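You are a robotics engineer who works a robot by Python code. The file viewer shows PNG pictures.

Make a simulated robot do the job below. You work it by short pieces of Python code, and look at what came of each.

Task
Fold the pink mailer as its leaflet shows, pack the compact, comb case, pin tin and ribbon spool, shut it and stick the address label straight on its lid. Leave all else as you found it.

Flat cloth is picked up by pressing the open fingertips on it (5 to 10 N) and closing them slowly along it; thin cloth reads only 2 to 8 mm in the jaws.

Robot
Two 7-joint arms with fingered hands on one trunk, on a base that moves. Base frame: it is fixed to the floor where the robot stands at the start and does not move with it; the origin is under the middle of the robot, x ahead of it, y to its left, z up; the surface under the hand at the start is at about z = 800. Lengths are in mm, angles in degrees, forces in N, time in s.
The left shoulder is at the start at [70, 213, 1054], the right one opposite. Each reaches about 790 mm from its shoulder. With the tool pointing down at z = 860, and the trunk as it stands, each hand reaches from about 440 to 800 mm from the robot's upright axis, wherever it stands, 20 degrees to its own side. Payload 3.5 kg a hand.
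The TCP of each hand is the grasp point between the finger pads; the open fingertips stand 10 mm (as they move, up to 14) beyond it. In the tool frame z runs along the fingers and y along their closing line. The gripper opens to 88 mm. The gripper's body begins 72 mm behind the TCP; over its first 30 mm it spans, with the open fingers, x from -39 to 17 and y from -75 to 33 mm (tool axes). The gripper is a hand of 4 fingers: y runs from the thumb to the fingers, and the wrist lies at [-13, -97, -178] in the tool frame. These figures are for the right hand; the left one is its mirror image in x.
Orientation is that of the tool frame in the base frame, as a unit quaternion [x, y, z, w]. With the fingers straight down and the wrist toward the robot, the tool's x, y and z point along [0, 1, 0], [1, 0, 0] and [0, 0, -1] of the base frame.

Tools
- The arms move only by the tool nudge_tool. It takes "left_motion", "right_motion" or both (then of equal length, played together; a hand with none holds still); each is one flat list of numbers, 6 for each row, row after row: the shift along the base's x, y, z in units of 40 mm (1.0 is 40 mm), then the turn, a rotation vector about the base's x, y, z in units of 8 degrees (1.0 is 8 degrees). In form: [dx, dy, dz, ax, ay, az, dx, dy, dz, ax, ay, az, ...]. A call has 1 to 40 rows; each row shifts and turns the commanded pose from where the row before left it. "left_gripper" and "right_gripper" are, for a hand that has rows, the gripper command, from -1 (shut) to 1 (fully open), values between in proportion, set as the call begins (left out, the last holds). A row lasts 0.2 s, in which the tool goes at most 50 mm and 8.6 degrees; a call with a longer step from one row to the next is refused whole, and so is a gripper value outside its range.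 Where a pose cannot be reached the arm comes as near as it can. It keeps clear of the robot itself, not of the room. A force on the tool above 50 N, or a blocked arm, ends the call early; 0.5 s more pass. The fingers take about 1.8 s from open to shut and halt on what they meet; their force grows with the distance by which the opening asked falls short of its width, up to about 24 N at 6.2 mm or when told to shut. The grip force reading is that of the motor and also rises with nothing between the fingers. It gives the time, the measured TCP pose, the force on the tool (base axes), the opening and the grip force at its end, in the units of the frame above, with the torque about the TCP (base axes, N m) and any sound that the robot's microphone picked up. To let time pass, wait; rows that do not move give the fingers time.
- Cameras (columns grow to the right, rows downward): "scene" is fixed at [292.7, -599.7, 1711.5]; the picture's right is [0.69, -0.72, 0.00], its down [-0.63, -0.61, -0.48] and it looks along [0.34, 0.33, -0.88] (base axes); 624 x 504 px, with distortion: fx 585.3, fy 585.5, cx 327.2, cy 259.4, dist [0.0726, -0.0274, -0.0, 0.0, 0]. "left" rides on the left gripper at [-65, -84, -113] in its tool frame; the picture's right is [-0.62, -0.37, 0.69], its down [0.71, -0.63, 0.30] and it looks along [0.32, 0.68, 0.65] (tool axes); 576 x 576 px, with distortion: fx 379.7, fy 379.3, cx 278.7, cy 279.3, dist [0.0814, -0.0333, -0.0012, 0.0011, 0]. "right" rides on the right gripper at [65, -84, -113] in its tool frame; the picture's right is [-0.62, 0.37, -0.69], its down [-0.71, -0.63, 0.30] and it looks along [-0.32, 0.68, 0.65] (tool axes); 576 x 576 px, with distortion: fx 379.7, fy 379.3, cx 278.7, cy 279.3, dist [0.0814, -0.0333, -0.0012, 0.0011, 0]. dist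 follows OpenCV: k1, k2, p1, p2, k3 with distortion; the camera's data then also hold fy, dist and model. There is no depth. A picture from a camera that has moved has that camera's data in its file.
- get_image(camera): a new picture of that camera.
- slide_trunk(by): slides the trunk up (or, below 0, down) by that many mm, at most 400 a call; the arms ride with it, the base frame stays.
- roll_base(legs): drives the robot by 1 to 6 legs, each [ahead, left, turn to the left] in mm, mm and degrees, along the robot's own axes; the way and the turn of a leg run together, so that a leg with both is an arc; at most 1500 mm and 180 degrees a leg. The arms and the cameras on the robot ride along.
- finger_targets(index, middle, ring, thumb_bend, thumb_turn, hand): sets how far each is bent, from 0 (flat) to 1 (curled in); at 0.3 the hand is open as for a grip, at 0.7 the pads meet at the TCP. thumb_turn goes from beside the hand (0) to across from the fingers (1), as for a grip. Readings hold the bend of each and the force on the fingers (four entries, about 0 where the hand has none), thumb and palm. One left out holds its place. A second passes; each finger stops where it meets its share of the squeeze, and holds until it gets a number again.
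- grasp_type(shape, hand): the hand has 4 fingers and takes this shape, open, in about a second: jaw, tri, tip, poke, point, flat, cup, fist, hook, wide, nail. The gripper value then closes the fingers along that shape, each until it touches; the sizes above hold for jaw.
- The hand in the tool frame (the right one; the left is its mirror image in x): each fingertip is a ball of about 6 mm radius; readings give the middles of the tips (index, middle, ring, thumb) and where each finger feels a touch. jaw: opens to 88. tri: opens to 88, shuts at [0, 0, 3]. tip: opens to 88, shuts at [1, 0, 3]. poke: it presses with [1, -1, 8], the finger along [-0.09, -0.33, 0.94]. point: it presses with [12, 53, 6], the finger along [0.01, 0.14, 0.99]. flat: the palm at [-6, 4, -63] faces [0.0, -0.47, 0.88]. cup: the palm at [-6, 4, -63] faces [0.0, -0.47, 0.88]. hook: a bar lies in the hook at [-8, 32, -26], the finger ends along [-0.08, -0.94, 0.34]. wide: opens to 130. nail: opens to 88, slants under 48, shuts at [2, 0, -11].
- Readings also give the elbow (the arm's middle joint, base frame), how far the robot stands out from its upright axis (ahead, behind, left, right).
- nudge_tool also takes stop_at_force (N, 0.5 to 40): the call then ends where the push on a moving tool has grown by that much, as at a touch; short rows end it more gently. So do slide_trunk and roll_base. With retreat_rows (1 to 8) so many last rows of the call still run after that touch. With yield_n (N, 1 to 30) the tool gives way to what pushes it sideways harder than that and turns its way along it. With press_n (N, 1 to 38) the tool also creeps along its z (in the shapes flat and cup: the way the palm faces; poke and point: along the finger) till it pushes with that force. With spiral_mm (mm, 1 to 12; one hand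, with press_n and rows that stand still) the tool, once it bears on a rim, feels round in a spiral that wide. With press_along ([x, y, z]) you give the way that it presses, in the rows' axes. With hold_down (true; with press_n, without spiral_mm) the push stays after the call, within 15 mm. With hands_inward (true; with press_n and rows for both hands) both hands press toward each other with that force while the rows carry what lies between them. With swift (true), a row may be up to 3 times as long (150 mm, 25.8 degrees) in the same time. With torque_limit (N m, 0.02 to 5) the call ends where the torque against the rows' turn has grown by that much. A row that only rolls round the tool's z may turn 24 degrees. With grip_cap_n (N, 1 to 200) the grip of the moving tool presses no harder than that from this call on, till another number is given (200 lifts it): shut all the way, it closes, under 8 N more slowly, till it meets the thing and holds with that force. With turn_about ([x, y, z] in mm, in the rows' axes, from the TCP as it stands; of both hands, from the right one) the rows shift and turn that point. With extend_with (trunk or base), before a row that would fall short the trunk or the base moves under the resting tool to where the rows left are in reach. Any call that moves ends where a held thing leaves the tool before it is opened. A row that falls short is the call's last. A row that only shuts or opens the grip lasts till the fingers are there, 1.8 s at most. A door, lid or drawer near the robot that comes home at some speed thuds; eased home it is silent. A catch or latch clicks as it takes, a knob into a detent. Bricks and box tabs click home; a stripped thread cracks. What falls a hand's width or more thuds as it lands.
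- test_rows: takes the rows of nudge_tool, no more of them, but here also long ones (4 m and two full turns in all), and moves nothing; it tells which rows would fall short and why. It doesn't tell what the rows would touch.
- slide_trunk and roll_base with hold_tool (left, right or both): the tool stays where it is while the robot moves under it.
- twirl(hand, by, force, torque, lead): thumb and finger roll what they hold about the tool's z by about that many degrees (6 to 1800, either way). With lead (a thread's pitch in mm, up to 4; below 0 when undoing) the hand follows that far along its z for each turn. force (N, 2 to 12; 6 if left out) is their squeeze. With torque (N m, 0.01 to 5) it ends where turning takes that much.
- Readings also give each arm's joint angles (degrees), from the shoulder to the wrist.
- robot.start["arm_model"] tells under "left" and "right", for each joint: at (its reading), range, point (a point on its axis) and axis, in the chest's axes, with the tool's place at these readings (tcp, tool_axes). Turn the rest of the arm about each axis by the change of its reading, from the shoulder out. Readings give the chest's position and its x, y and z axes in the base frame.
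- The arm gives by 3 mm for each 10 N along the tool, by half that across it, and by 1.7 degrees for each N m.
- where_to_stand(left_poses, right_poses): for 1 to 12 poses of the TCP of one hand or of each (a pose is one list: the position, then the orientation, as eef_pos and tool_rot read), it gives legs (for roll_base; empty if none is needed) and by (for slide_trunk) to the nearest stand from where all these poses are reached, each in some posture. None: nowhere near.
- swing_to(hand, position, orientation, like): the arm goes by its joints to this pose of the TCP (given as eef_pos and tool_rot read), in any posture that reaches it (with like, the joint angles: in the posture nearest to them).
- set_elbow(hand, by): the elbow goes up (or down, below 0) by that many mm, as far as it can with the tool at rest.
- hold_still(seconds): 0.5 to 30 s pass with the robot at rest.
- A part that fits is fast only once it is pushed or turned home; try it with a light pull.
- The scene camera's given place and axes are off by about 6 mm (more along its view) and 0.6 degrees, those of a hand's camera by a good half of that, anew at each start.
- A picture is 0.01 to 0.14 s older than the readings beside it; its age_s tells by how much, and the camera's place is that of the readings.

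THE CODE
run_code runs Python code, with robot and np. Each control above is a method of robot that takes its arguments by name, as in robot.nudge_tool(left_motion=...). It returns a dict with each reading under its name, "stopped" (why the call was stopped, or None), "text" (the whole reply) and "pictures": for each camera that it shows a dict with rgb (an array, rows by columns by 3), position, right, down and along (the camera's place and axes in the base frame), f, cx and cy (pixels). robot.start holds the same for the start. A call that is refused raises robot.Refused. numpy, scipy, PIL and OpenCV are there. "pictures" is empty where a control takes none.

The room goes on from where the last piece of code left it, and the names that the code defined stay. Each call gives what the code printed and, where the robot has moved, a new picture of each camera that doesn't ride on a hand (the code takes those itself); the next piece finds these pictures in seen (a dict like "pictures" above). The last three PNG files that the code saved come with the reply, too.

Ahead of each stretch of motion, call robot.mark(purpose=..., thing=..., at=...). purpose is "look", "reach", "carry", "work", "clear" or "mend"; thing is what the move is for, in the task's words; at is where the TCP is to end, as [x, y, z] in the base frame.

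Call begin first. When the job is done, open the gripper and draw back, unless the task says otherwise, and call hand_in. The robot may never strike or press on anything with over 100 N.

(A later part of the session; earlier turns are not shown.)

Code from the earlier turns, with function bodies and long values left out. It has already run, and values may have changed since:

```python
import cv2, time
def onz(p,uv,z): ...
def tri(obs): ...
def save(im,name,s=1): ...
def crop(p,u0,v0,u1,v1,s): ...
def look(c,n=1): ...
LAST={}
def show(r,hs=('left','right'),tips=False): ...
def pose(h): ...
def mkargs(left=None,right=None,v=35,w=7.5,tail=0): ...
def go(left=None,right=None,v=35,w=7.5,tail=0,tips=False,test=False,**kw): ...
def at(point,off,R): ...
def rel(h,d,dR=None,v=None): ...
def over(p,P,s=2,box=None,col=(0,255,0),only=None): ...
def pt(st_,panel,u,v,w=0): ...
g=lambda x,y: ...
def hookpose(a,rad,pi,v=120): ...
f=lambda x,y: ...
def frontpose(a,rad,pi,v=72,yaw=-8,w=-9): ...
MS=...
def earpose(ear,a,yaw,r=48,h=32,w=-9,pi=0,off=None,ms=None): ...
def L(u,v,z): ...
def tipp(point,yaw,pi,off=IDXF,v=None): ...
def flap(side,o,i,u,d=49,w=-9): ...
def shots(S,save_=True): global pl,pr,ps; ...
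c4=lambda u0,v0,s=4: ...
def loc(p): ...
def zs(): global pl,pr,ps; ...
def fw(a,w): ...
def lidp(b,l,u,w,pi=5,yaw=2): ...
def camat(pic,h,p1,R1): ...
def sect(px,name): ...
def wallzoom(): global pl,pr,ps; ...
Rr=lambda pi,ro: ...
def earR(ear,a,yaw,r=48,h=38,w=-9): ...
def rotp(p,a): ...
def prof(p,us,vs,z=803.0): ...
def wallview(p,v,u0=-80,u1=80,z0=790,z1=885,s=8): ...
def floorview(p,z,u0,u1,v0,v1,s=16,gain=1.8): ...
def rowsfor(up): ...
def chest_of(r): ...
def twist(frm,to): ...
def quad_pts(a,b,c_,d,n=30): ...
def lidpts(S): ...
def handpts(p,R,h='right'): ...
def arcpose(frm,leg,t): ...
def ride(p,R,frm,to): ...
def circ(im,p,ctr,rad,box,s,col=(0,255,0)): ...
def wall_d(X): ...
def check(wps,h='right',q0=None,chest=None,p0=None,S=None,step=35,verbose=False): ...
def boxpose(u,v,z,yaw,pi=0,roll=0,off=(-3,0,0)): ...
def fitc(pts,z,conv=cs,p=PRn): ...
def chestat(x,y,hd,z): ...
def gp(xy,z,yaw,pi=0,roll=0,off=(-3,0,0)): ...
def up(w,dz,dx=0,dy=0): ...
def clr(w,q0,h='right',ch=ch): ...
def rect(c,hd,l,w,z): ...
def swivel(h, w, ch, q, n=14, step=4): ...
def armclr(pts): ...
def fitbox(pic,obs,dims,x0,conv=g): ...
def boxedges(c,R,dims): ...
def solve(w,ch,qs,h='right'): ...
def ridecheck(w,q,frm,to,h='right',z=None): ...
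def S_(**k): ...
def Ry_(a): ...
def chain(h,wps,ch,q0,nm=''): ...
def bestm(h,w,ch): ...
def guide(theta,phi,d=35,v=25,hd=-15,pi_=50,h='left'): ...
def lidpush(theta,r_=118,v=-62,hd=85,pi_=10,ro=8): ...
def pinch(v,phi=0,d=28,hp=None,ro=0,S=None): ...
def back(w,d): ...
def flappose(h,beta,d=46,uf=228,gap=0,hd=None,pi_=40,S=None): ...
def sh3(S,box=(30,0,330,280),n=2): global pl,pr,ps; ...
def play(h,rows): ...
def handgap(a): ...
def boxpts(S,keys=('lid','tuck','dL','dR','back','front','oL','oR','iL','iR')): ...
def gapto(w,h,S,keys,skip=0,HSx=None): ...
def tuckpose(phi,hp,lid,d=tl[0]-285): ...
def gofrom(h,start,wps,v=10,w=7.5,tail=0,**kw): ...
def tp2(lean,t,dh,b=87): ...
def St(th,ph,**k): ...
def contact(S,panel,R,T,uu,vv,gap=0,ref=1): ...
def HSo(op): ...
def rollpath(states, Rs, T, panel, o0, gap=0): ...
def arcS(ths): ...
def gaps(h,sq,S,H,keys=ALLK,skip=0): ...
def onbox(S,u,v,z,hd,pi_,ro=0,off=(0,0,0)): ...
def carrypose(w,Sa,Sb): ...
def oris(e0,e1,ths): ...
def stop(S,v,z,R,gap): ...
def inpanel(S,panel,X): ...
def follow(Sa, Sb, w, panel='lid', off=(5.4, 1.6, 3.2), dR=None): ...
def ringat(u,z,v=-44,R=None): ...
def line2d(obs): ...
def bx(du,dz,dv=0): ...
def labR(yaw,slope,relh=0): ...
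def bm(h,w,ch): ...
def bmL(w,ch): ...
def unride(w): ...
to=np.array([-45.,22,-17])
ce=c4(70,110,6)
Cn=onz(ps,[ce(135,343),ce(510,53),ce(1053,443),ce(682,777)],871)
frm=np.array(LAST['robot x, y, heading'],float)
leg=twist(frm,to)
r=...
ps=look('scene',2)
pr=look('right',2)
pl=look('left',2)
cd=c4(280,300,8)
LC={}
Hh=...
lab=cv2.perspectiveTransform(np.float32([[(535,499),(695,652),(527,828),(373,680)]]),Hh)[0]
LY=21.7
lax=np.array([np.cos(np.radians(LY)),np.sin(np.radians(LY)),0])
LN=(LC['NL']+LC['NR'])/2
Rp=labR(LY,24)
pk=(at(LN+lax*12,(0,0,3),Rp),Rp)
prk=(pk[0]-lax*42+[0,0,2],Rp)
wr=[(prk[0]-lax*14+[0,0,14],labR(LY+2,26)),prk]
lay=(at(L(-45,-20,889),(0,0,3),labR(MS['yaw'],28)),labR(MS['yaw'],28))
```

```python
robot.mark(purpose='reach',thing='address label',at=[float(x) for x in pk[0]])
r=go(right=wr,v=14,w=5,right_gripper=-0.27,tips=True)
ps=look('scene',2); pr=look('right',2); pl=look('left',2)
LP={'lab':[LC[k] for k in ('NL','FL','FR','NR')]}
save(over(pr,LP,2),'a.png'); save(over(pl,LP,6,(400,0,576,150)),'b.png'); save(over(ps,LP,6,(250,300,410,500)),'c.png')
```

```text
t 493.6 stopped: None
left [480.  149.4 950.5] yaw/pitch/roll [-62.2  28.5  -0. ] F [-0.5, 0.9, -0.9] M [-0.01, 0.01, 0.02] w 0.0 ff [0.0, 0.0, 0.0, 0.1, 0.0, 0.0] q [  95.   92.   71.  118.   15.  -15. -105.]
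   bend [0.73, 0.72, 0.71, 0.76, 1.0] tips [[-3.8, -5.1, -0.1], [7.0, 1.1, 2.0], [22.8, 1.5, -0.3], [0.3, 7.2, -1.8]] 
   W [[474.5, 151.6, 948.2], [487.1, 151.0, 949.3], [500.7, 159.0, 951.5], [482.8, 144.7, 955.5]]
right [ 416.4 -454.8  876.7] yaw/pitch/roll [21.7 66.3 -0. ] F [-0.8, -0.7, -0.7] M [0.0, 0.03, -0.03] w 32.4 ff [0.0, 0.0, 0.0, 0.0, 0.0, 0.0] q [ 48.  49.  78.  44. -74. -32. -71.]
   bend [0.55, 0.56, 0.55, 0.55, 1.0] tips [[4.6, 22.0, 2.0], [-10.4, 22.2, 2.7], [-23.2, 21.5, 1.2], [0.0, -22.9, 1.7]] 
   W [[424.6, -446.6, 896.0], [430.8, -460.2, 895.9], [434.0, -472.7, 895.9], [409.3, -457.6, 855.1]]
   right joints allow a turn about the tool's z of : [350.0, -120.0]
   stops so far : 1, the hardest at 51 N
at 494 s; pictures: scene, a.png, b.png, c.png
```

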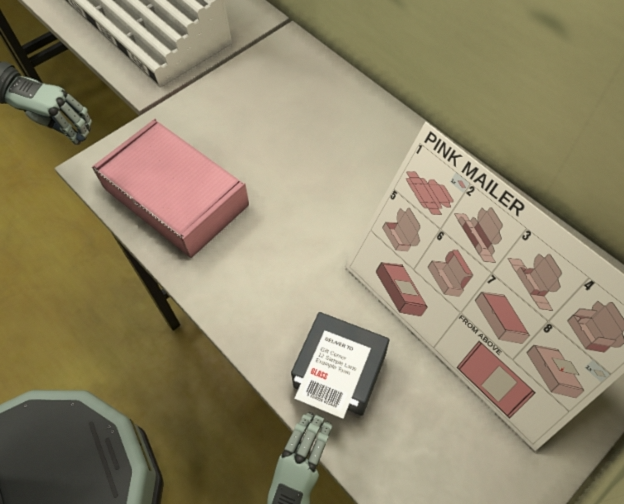

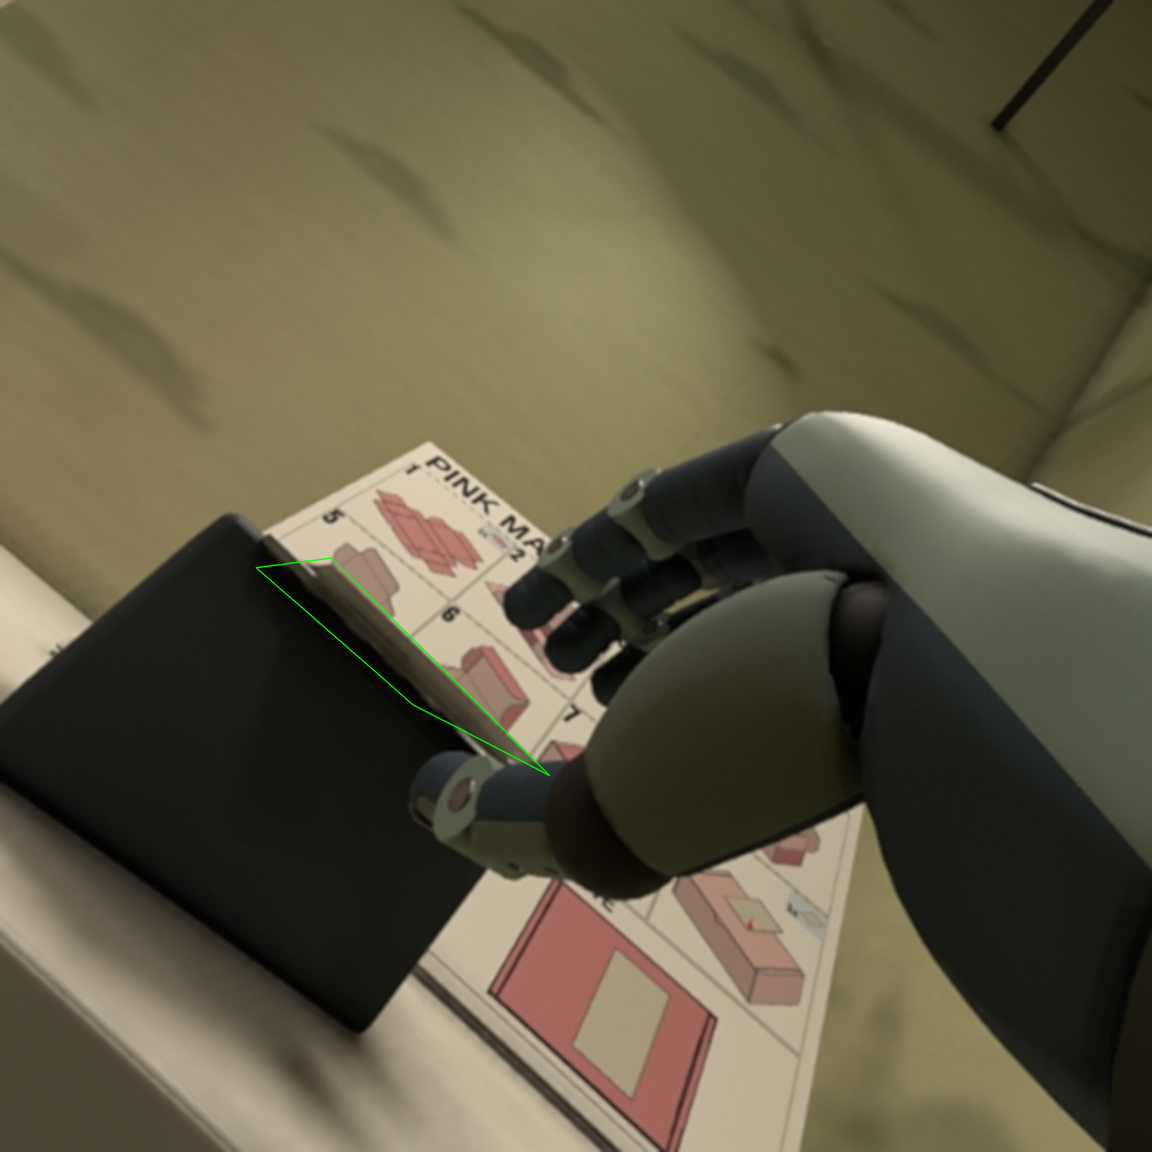

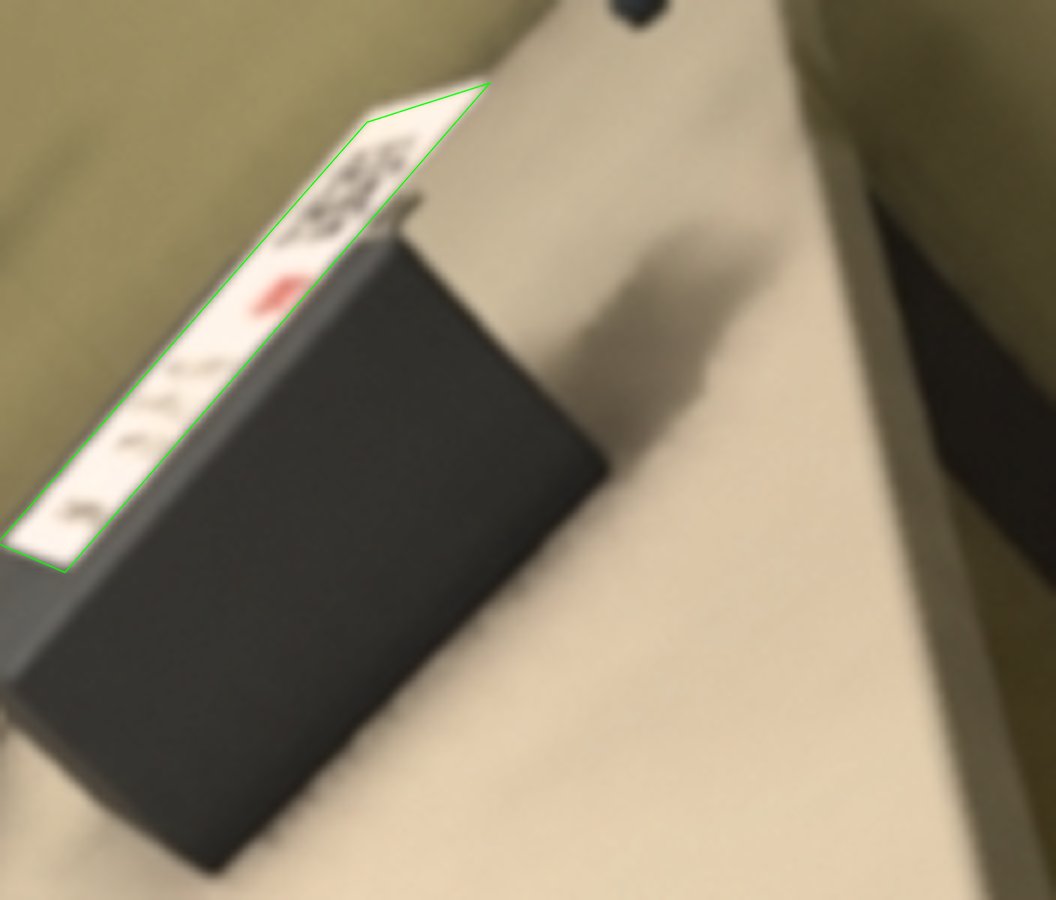

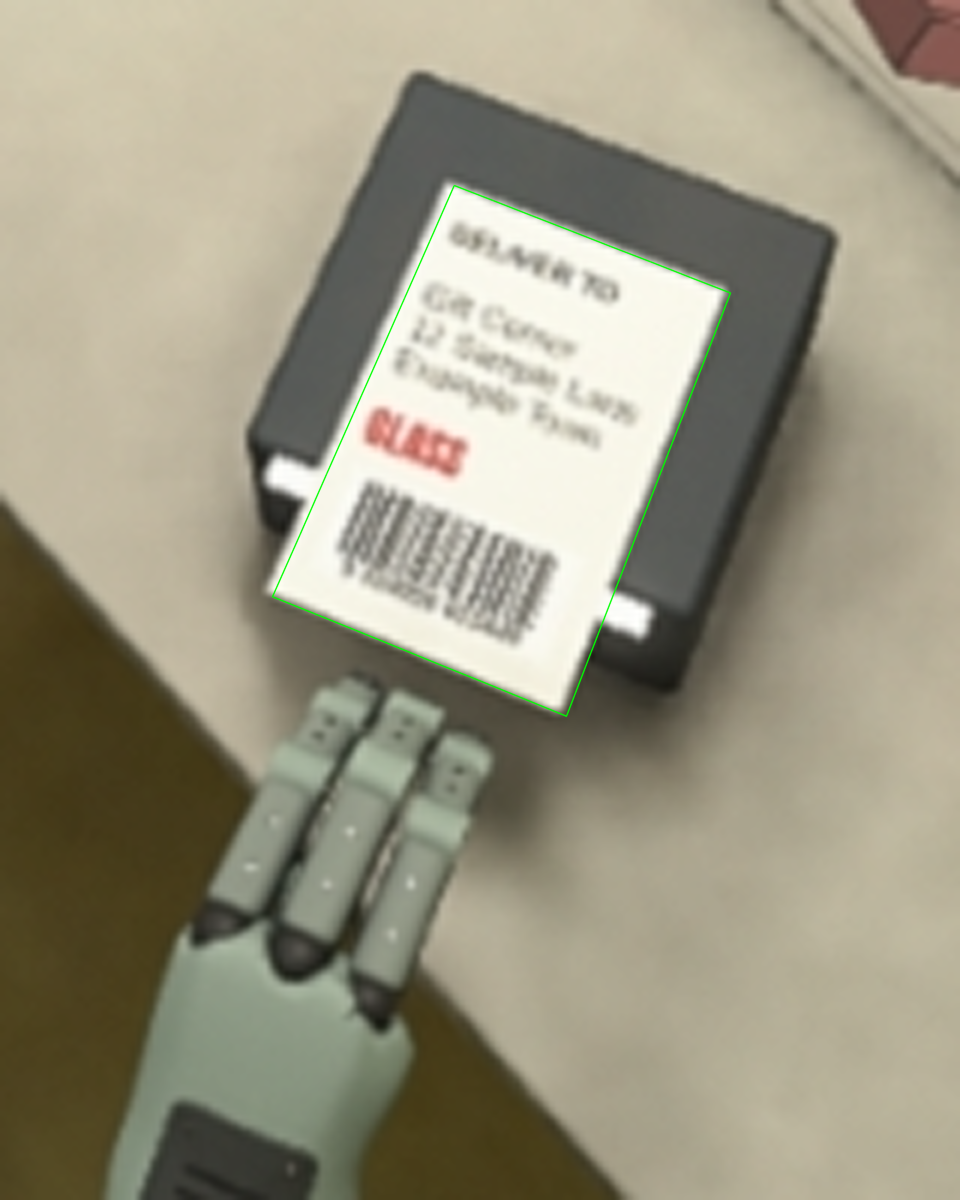

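```python
r=go(right=[pk],v=12,w=5,tips=True)
if r['stopped'] is None and np.linalg.norm(r['right_ft_force'])<2.5:
    r=robot.nudge_tool(right_motion=[0.0]*6*3,right_gripper=-1,grip_cap_n=11); show(r,tips=True)
ps=look('scene',2); pr=look('right',2); pl=look('left',2)
save(over(pr,LP,2),'a.png'); save(over(pl,LP,6,(400,0,576,150)),'b.png'); save(over(ps,LP,6,(250,300,410,500)),'c.png')
```

```text
t 495.0 stopped: None
left [479.8 149.3 951.7] yaw/pitch/roll [-62.2  28.5  -0. ] F [-0.1, 0.6, -0.5] M [0.02, -0.02, -0.02] w 0.0 ff [0.1, 0.0, 0.1, 0.1, 0.0, 0.1] q [  95.   92.   71.  118.   15.  -15. -105.]
   bend [0.73, 0.72, 0.71, 0.76, 1.0] tips [[-3.8, -5.1, -0.1], [7.0, 1.1, 2.0], [22.8, 1.5, -0.3], [0.3, 7.2, -1.8]] 
   W [[474.3, 151.5, 949.4], [486.9, 150.9, 950.5], [500.5, 158.9, 952.7], [482.6, 144.6, 956.7]]
right [ 455.7 -439.9  875.7] yaw/pitch/roll [21.8 66.3 -0.1] F [-0.2, -0.8, 0.3] M [-0.01, 0.03, -0.02] w 32.4 ff [0.1, 0.0, 0.1, 0.0, 0.0, 0.0] q [ 49.  42.  80.  37. -70. -33. -71.]
   bend [0.55, 0.56, 0.55, 0.55, 1.0] tips [[4.6, 22.0, 2.0], [-10.4, 22.2, 2.7], [-23.2, 21.5, 1.2], [0.0, -22.9, 1.7]] 
   W [[463.9, -431.6, 895.0], [470.1, -445.3, 895.0], [473.3, -457.8, 894.9], [448.6, -442.8, 854.0]]
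   right joints allow a turn about the tool's z of : [220.0, -130.0]
   stops so far : 1, the hardest at 51 N
t 497.3 stopped: None
left [480.2 149.5 951.3] yaw/pitch/roll [-62.2  28.5  -0. ] F [0.1, -0.8, -0.4] M [0.0, -0.02, 0.0] w 0.0 ff [0.0, 0.1, 0.0, 0.0, 0.0, 0.0] q [  95.   92.   71.  118.   15.  -15. -105.]
   bend [0.73, 0.72, 0.71, 0.76, 1.0] tips [[-3.8, -5.1, -0.1], [7.0, 1.1, 2.0], [22.8, 1.5, -0.3], [-0.1, 6.1, -1.8]] 
   W [[474.7, 151.7, 949.0], [487.3, 151.1, 950.1], [500.9, 159.1, 952.3], [482.2, 145.5, 955.8]]
right [ 457.4 -439.3  878.3] yaw/pitch/roll [21.6 66.1  0. ] F [2.4, -1.6, 3.3] M [0.07, -0.13, -0.02] w 0.0 ff [10.0, 2.6, 0.3, 0.0, 9.6, 0.0] q [ 49.  42.  80.  38. -69. -32. -71.]
   bend [0.69, 0.71, 0.71, 0.69, 1.0] tips [[7.0, 2.4, 4.7], [-9.0, 4.2, 3.3], [-23.0, 3.3, 0.0], [0.8, -7.0, 1.7]] 
   W [[459.7, -430.9, 878.6], [465.1, -445.9, 880.8], [467.1, -460.2, 881.3], [455.9, -439.0, 871.2]]
   left_mean force : [0.0, 0.12, -0.15]
   right_mean force : [0.18, -0.18, 1.44]
   right_touch : [[7.8, -0.1, 5.1], [-10.4, 0.4, 6.0], [-22.7, -2.6, 1.9], [0.9, -4.1, -3.0]]
   right joints allow a turn about the tool's z of : [220.0, -130.0]
   stops so far : 1, the hardest at 51 N
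at 497 s; pictures: scene, a.png, b.png, c.png
```

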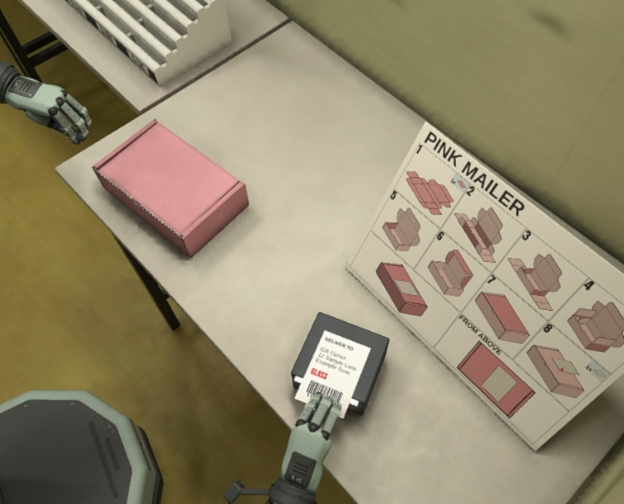

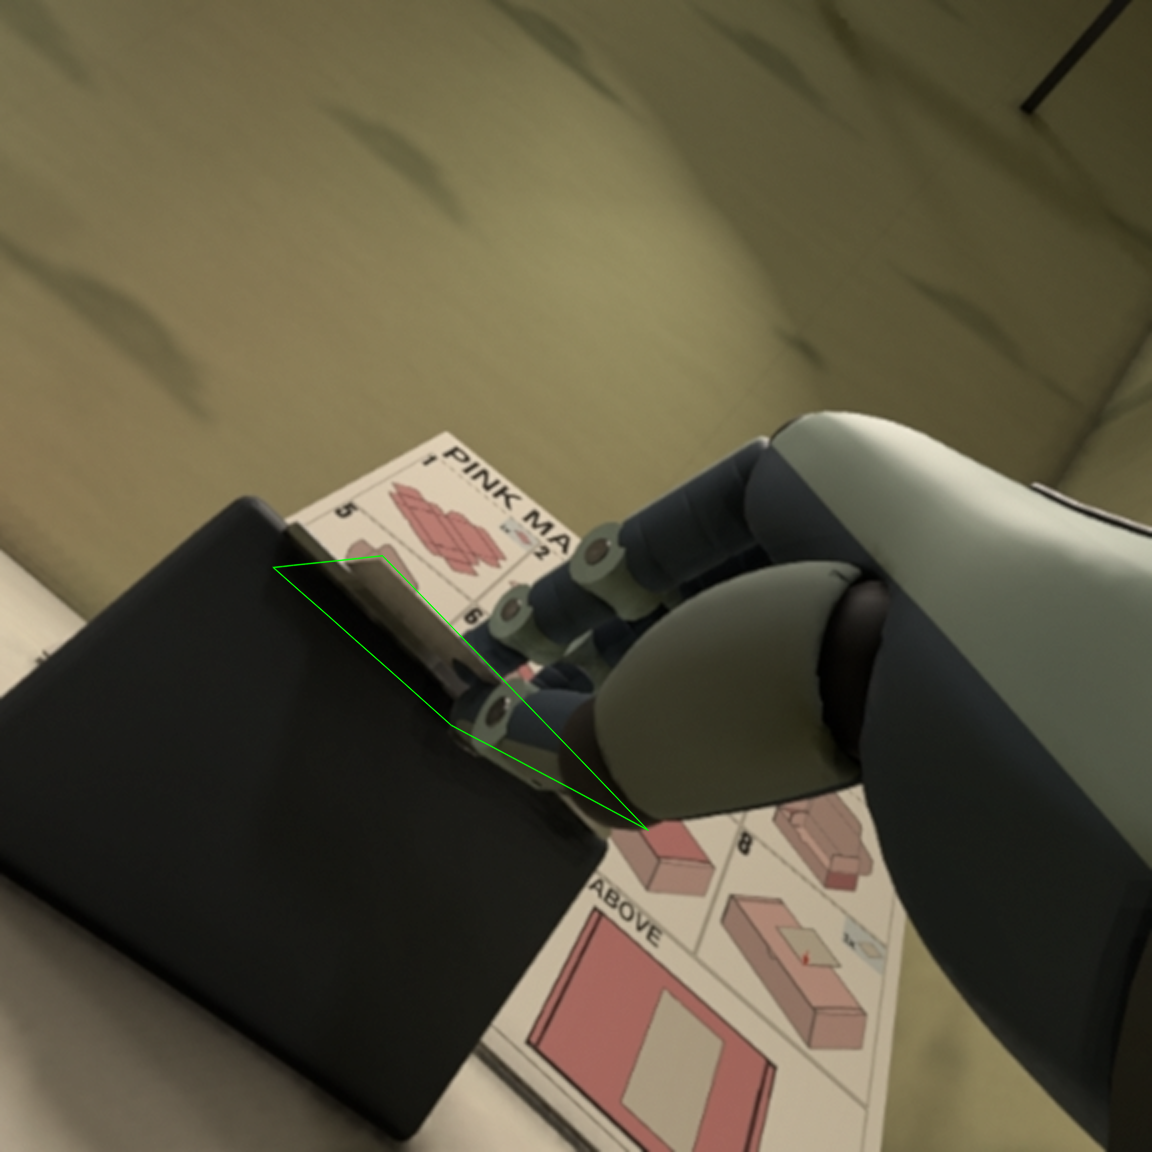

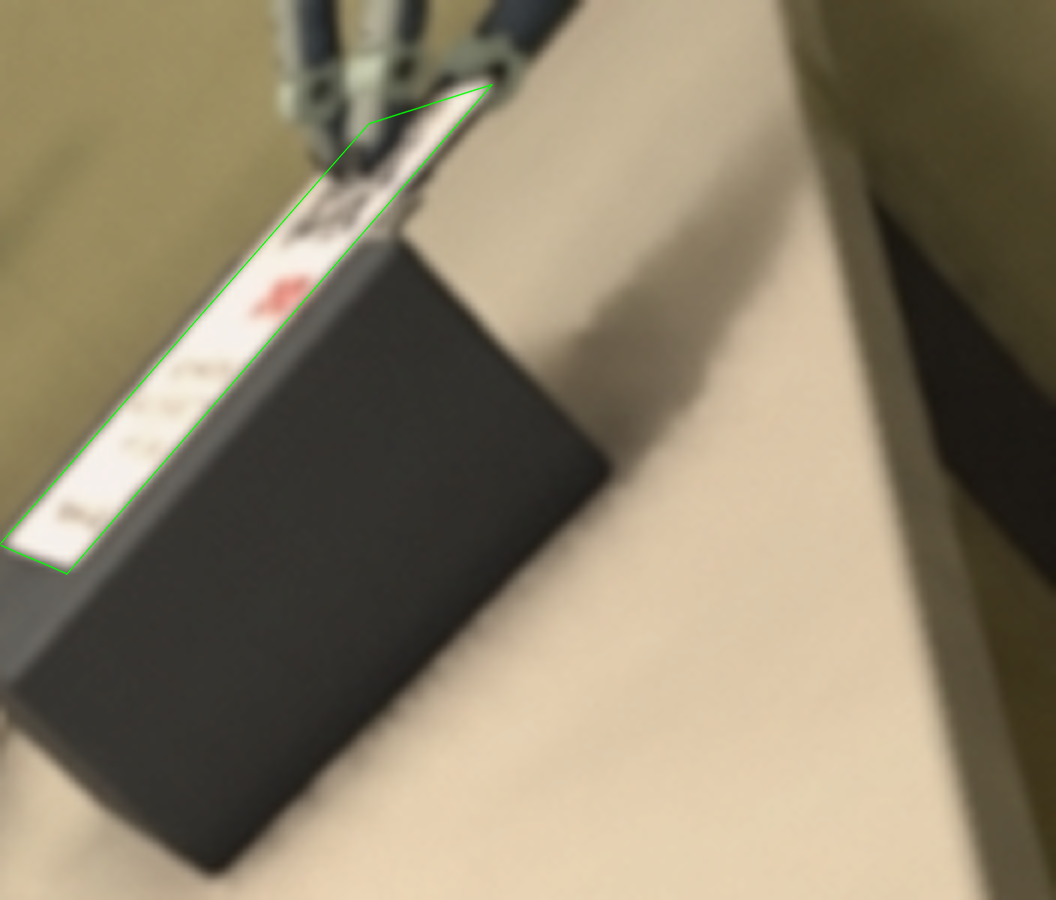

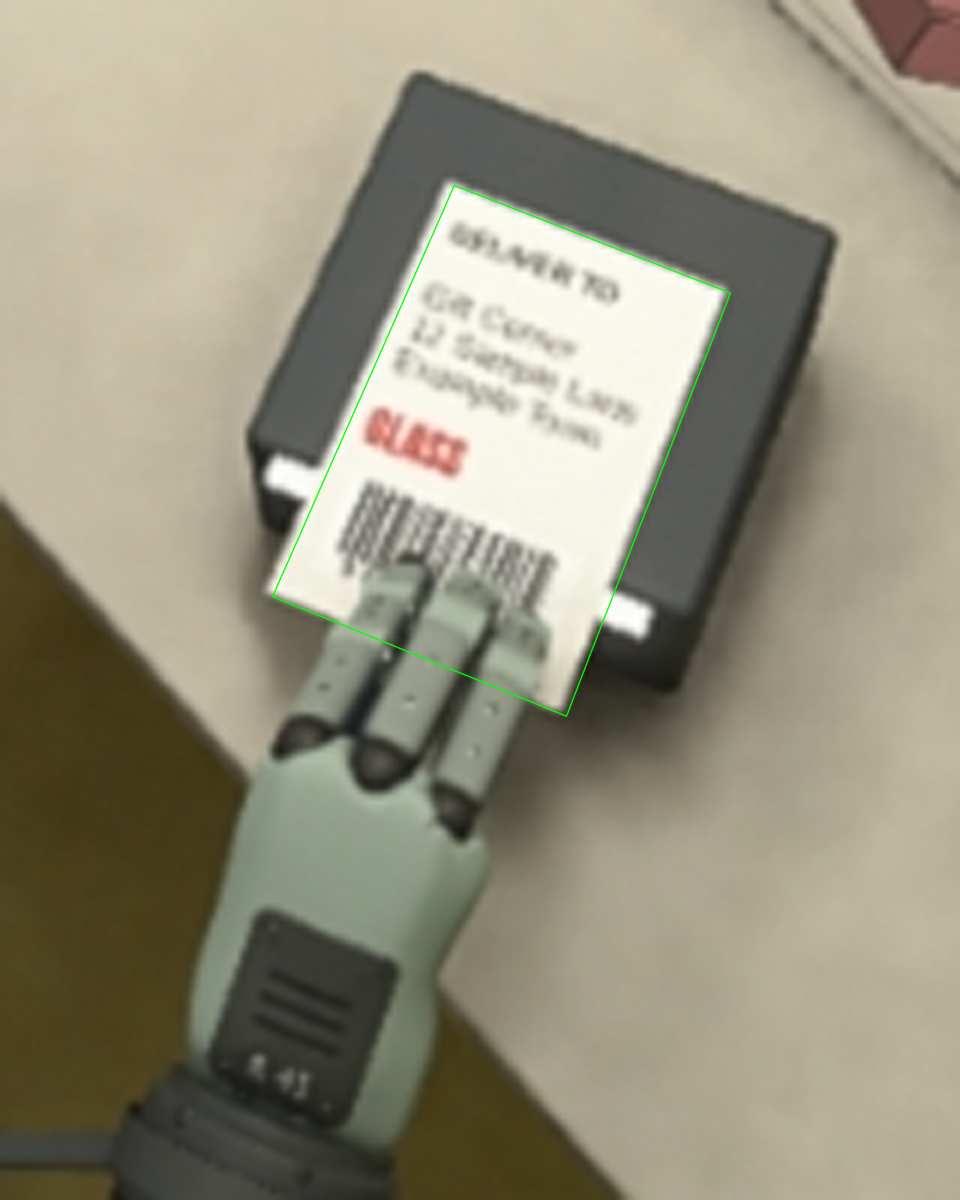

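```python
wr=[rel('right',-lax*9+[0,0,7],v=4),rel('right',-lax*18+[0,0,24],v=5)]
robot.mark(purpose='carry',thing='address label: pull it off the dispenser',at=[float(x) for x in wr[-1][0]])
r=go(right=wr,v=5,stop_at_force=10,tips=True)
ps=look('scene',2); pr=look('right',2); pl=look('left',2)
save(pr['rgb'],'a.png',2); save(over(pl,LP,6,(400,0,576,150)),'b.png'); save(over(ps,LP,6,(250,300,410,500)),'c.png')
```

```text
t 499.1 stopped: None
left [479.8 149.4 951.6] yaw/pitch/roll [-62.3  28.5   0. ] F [-0.4, 0.2, 0.0] M [0.0, -0.01, -0.01] w 0.0 ff [0.0, 0.0, 0.0, 0.0, 0.0, 0.0] q [  95.   92.   71.  118.   15.  -15. -105.]
   bend [0.73, 0.72, 0.71, 0.76, 1.0] tips [[-3.8, -5.1, -0.1], [7.0, 1.1, 2.0], [22.8, 1.5, -0.3], [-0.1, 6.1, -1.8]] 
   W [[474.3, 151.6, 949.3], [486.9, 151.0, 950.4], [500.5, 159.0, 952.6], [481.8, 145.4, 956.1]]
right [ 438.6 -446.1  900.3] yaw/pitch/roll [21.8 66.   0. ] F [0.1, 0.3, 0.3] M [-0.02, 0.01, 0.02] w 0.0 ff [6.8, 1.4, 0.4, 0.1, 8.6, 0.0] q [ 56.  51.  70.  53. -69. -26. -74.]
   bend [0.7, 0.71, 0.71, 0.69, 1.0] tips [[2.2, 1.9, 3.3], [-8.1, 2.7, 1.6], [-21.5, 2.6, -1.0], [-0.8, -5.9, 1.6]] 
   W [[441.3, -442.7, 900.7], [444.0, -452.7, 902.1], [446.7, -466.0, 903.1], [438.0, -447.2, 894.3]]
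   right_touch : [[3.1, -1.3, 3.2], [-8.4, -0.7, 3.3], [-21.6, -2.7, -0.1], [-1.5, -2.0, 1.1]]
   right joints allow a turn about the tool's z of : [340.0, -130.0]
   stops so far : 1, the hardest at 51 N
at 499 s; pictures: scene, a.png, b.png, c.png
```

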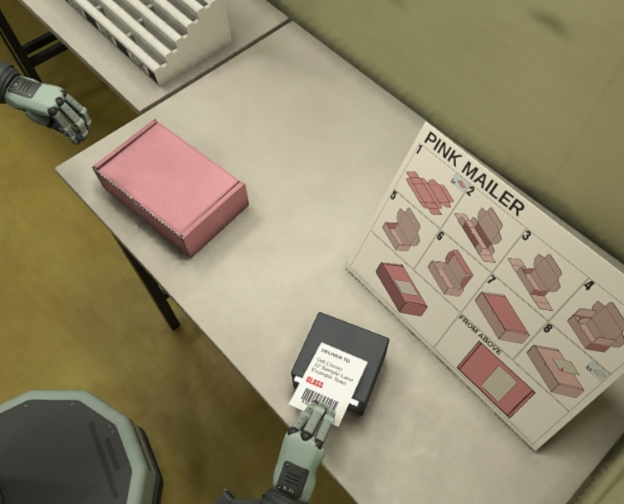

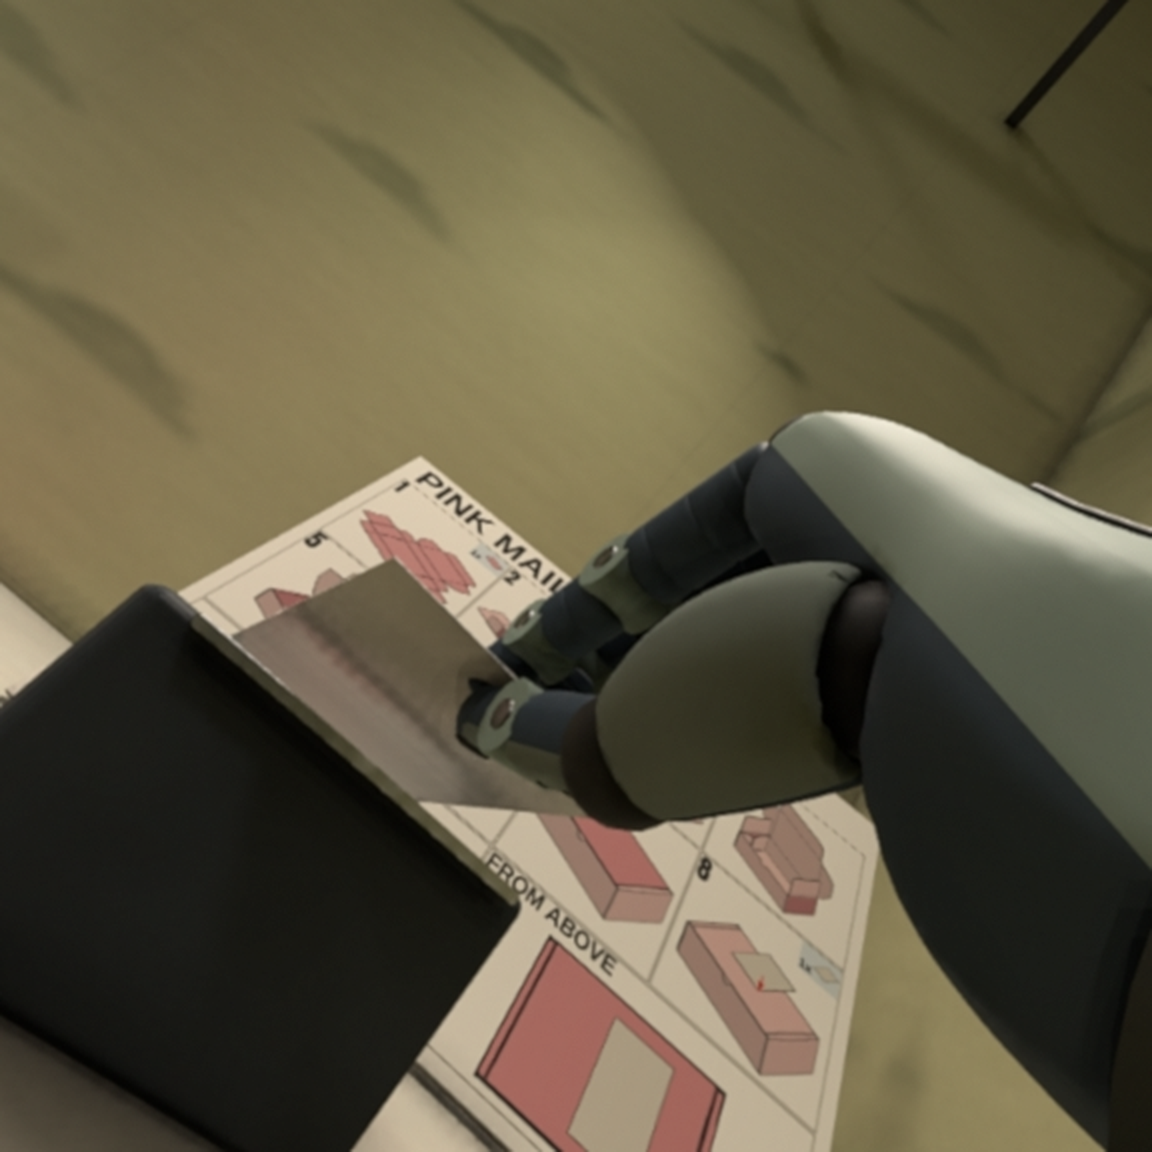

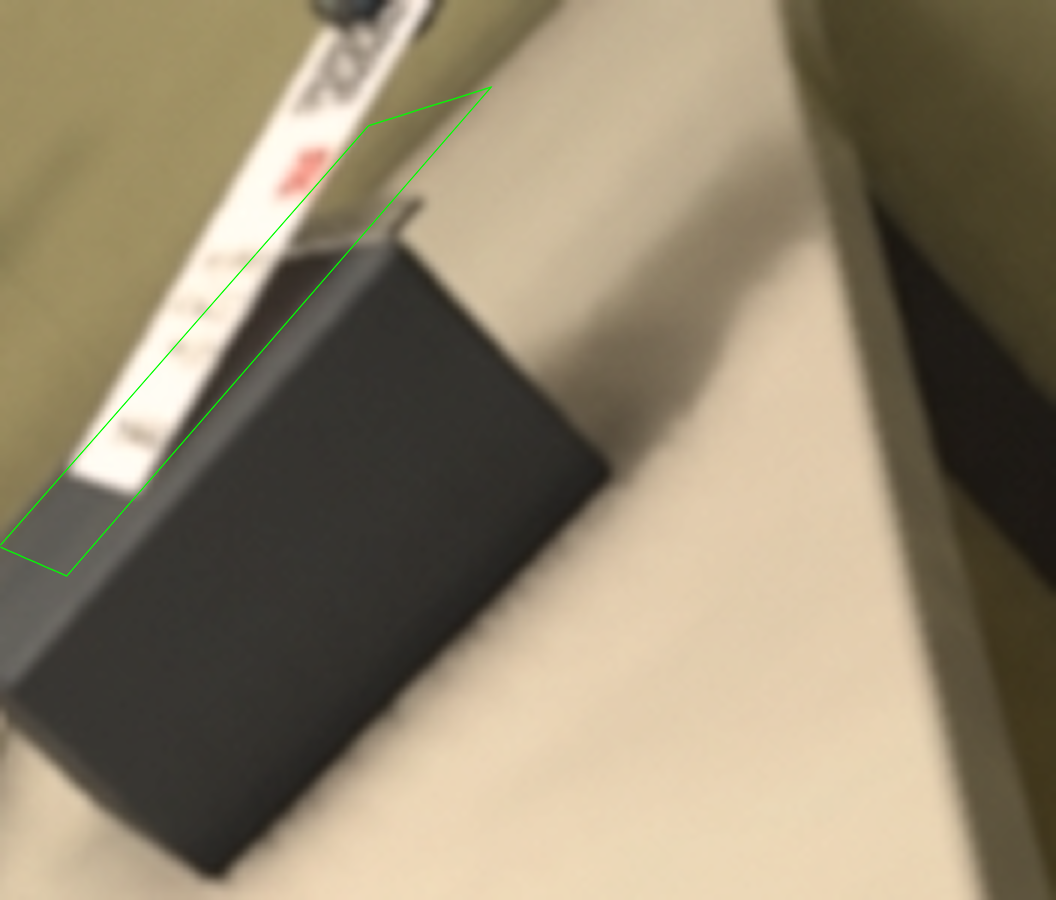

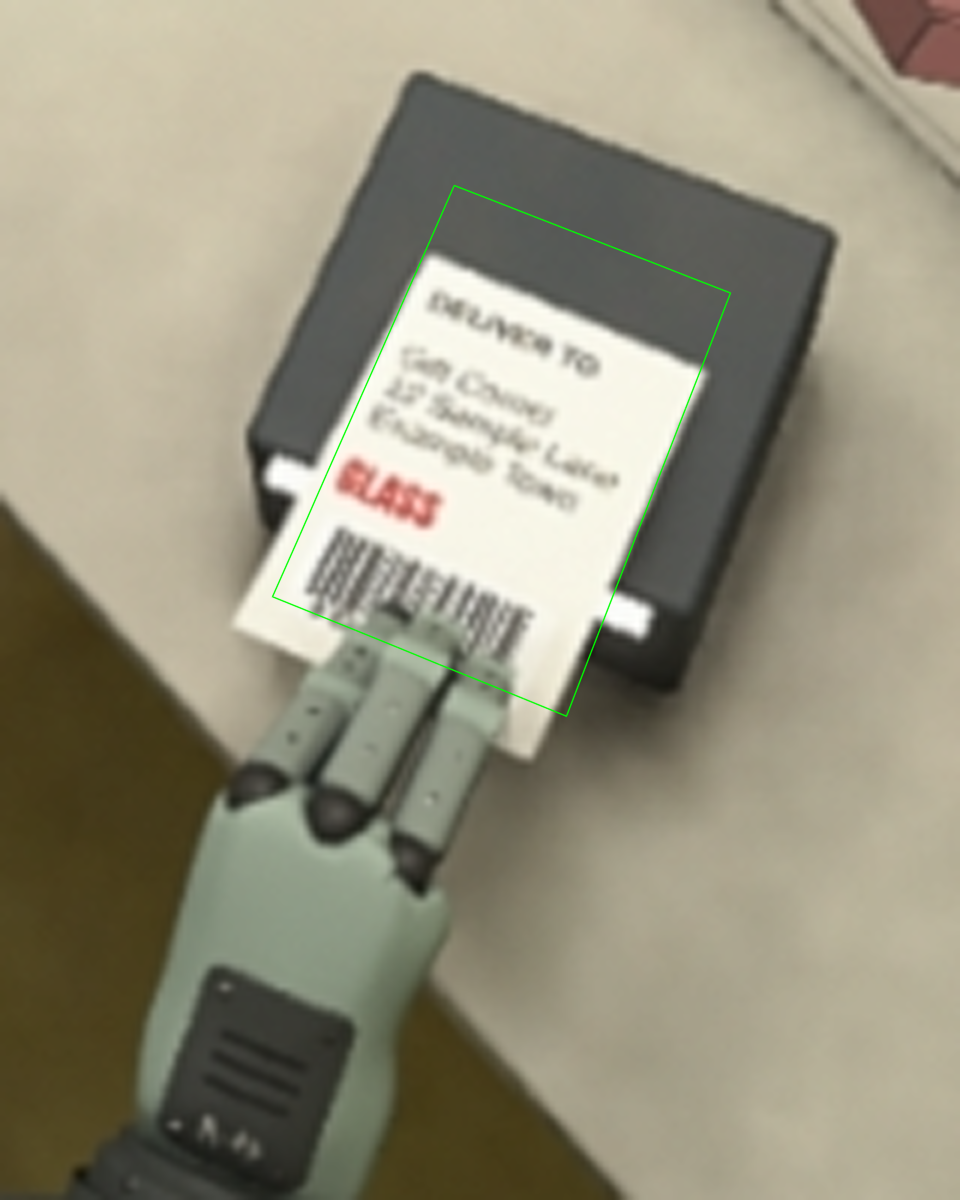

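```python
Rl=labR(MS['yaw'],25); hov=(at(L(-46,-20,952),(0,0,3),Rl),Rl)
wr=[rel('right',(-5,0,22),v=12),(np.array([428.,-432,955]),labR(21,24),22),(np.array([436.,-370,972]),labR(18,24),32),(np.array([470.,-180,968]),labR(11,25),40),(hov[0]+bx(-8,6,-35),labR(5.5,25),36),hov+(20,)]
a=mkargs(None,wr,v=35); t=robot.test_rows(**a)['text'][:200]; print(t)
X,rx=handpts(*pose('left'),'left'); Y,ry=handpts(*hov,'right'); gp_=(np.linalg.norm(X[:,None]-Y[None],axis=2)-rx[:,None]-ry[None]).min(); print(gp_); check([w_[:2] for w_ in wr],'right')
assert 'every' in t and gp_>25
robot.mark(purpose='carry',thing='address label to the lid',at=[float(x) for x in hov[0]])
r=robot.nudge_tool(**a); show(r,tips=True)
ps=look('scene',2); pr=look('right',2); pl=look('left',2)
save(pr['rgb'],'a.png',2); save(pl['rgb'],'b.png',2); save(crop(ps,70,110,270,280,6),'c.png')
```

```text
every row is in reach
right fingertips at the last pose, as now bent (base frame): [[516.0, 24.0, 955.0], [517.0, 12.0, 956.0], [515.0, -1.0, 957.0], [512.0, 20.0, 948.0]]
73.4992466052474
0 [ 434. -446.  922.] stand hand/arm [247. 372.] lid hand/arm [375. 486.] wall 189.0 ikerr 0 q [ 60.  55.  67.  60. -67. -25. -76.] elbow [  44. -467. 1049.]
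1 [ 428. -432.  955.] stand hand/arm [255. 380.] lid hand/arm [372. 478.] wall 197.0 ikerr 0 q [ 70.  62.  61.  76. -62. -20. -84.] elbow [  25. -483. 1084.]
2 [ 436. -370.  972.] stand hand/arm [267. 392.] lid hand/arm [318. 418.] wall 211.0 ikerr 0 q [ 75.  63.  58.  94. -57.  -8. -98.] elbow [  23. -487. 1100.]
3 [ 470. -180.  968.] stand hand/arm [258. 387.] lid hand/arm [130. 248.] wall 215.0 ikerr 0 q [  68.   38.   63.  108.  -66.   25. -129.] elbow [ 124. -424. 1048.]
4 [507. -16. 959.] stand hand/arm [273. 386.] lid hand/arm [ 38. 160.] wall 305.0 ikerr 0 q [  58.    4.   71.   87.  -74.   38. -147.] elbow [ 193. -270.  988.]
5 [513.  20. 953.] stand hand/arm [342. 420.] lid hand/arm [ 32. 151.] wall 458.0 ikerr 0 q [  55.   -4.   72.   79.  -74.   38. -147.] elbow [ 195. -228.  979.]
t 503.9 stopped: None
left [480.8 149.1 951.5] yaw/pitch/roll [-62.2  28.6  -0. ] F [-0.4, -0.4, -0.2] M [-0.04, 0.01, -0.04] w 0.0 ff [0.1, 0.1, 0.1, 0.1, 0.0, 0.0] q [  95.   92.   71.  118.   15.  -15. -105.]
   bend [0.73, 0.72, 0.71, 0.76, 1.0] tips [[-3.8, -5.1, -0.1], [7.0, 1.1, 2.0], [22.8, 1.5, -0.3], [-0.1, 6.1, -1.8]] 
   W [[475.3, 151.3, 949.1], [487.9, 150.7, 950.3], [501.5, 158.7, 952.5], [482.8, 145.1, 956.0]]
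right [514.1  20.1 952.3] yaw/pitch/roll [ 4.2 64.9  0. ] F [0.2, -0.4, -0.3] M [0.01, -0.02, 0.0] w 0.0 ff [8.1, 1.1, 0.5, 0.1, 9.7, 0.0] q [  55.   -4.   72.   79.  -74.   38. -148.]
   bend [0.7, 0.71, 0.71, 0.69, 1.0] tips [[2.2, 1.9, 3.3], [-9.0, 2.5, 3.2], [-22.6, 4.2, -0.9], [-0.8, -5.9, 1.6]] 
   W [[517.7, 22.6, 952.6], [518.7, 11.4, 953.2], [516.7, -2.4, 956.5], [513.1, 19.2, 946.3]]
   right_touch : [[2.2, -1.2, 3.1], [-8.4, -1.1, 3.1], [-23.0, -1.0, -1.1], [0.1, -1.7, 1.8]]
   right joints allow a turn about the tool's z of : [20.0, -160.0]
   stops so far : 1, the hardest at 51 N
at 504 s; pictures: scene, a.png, b.png, c.png
```

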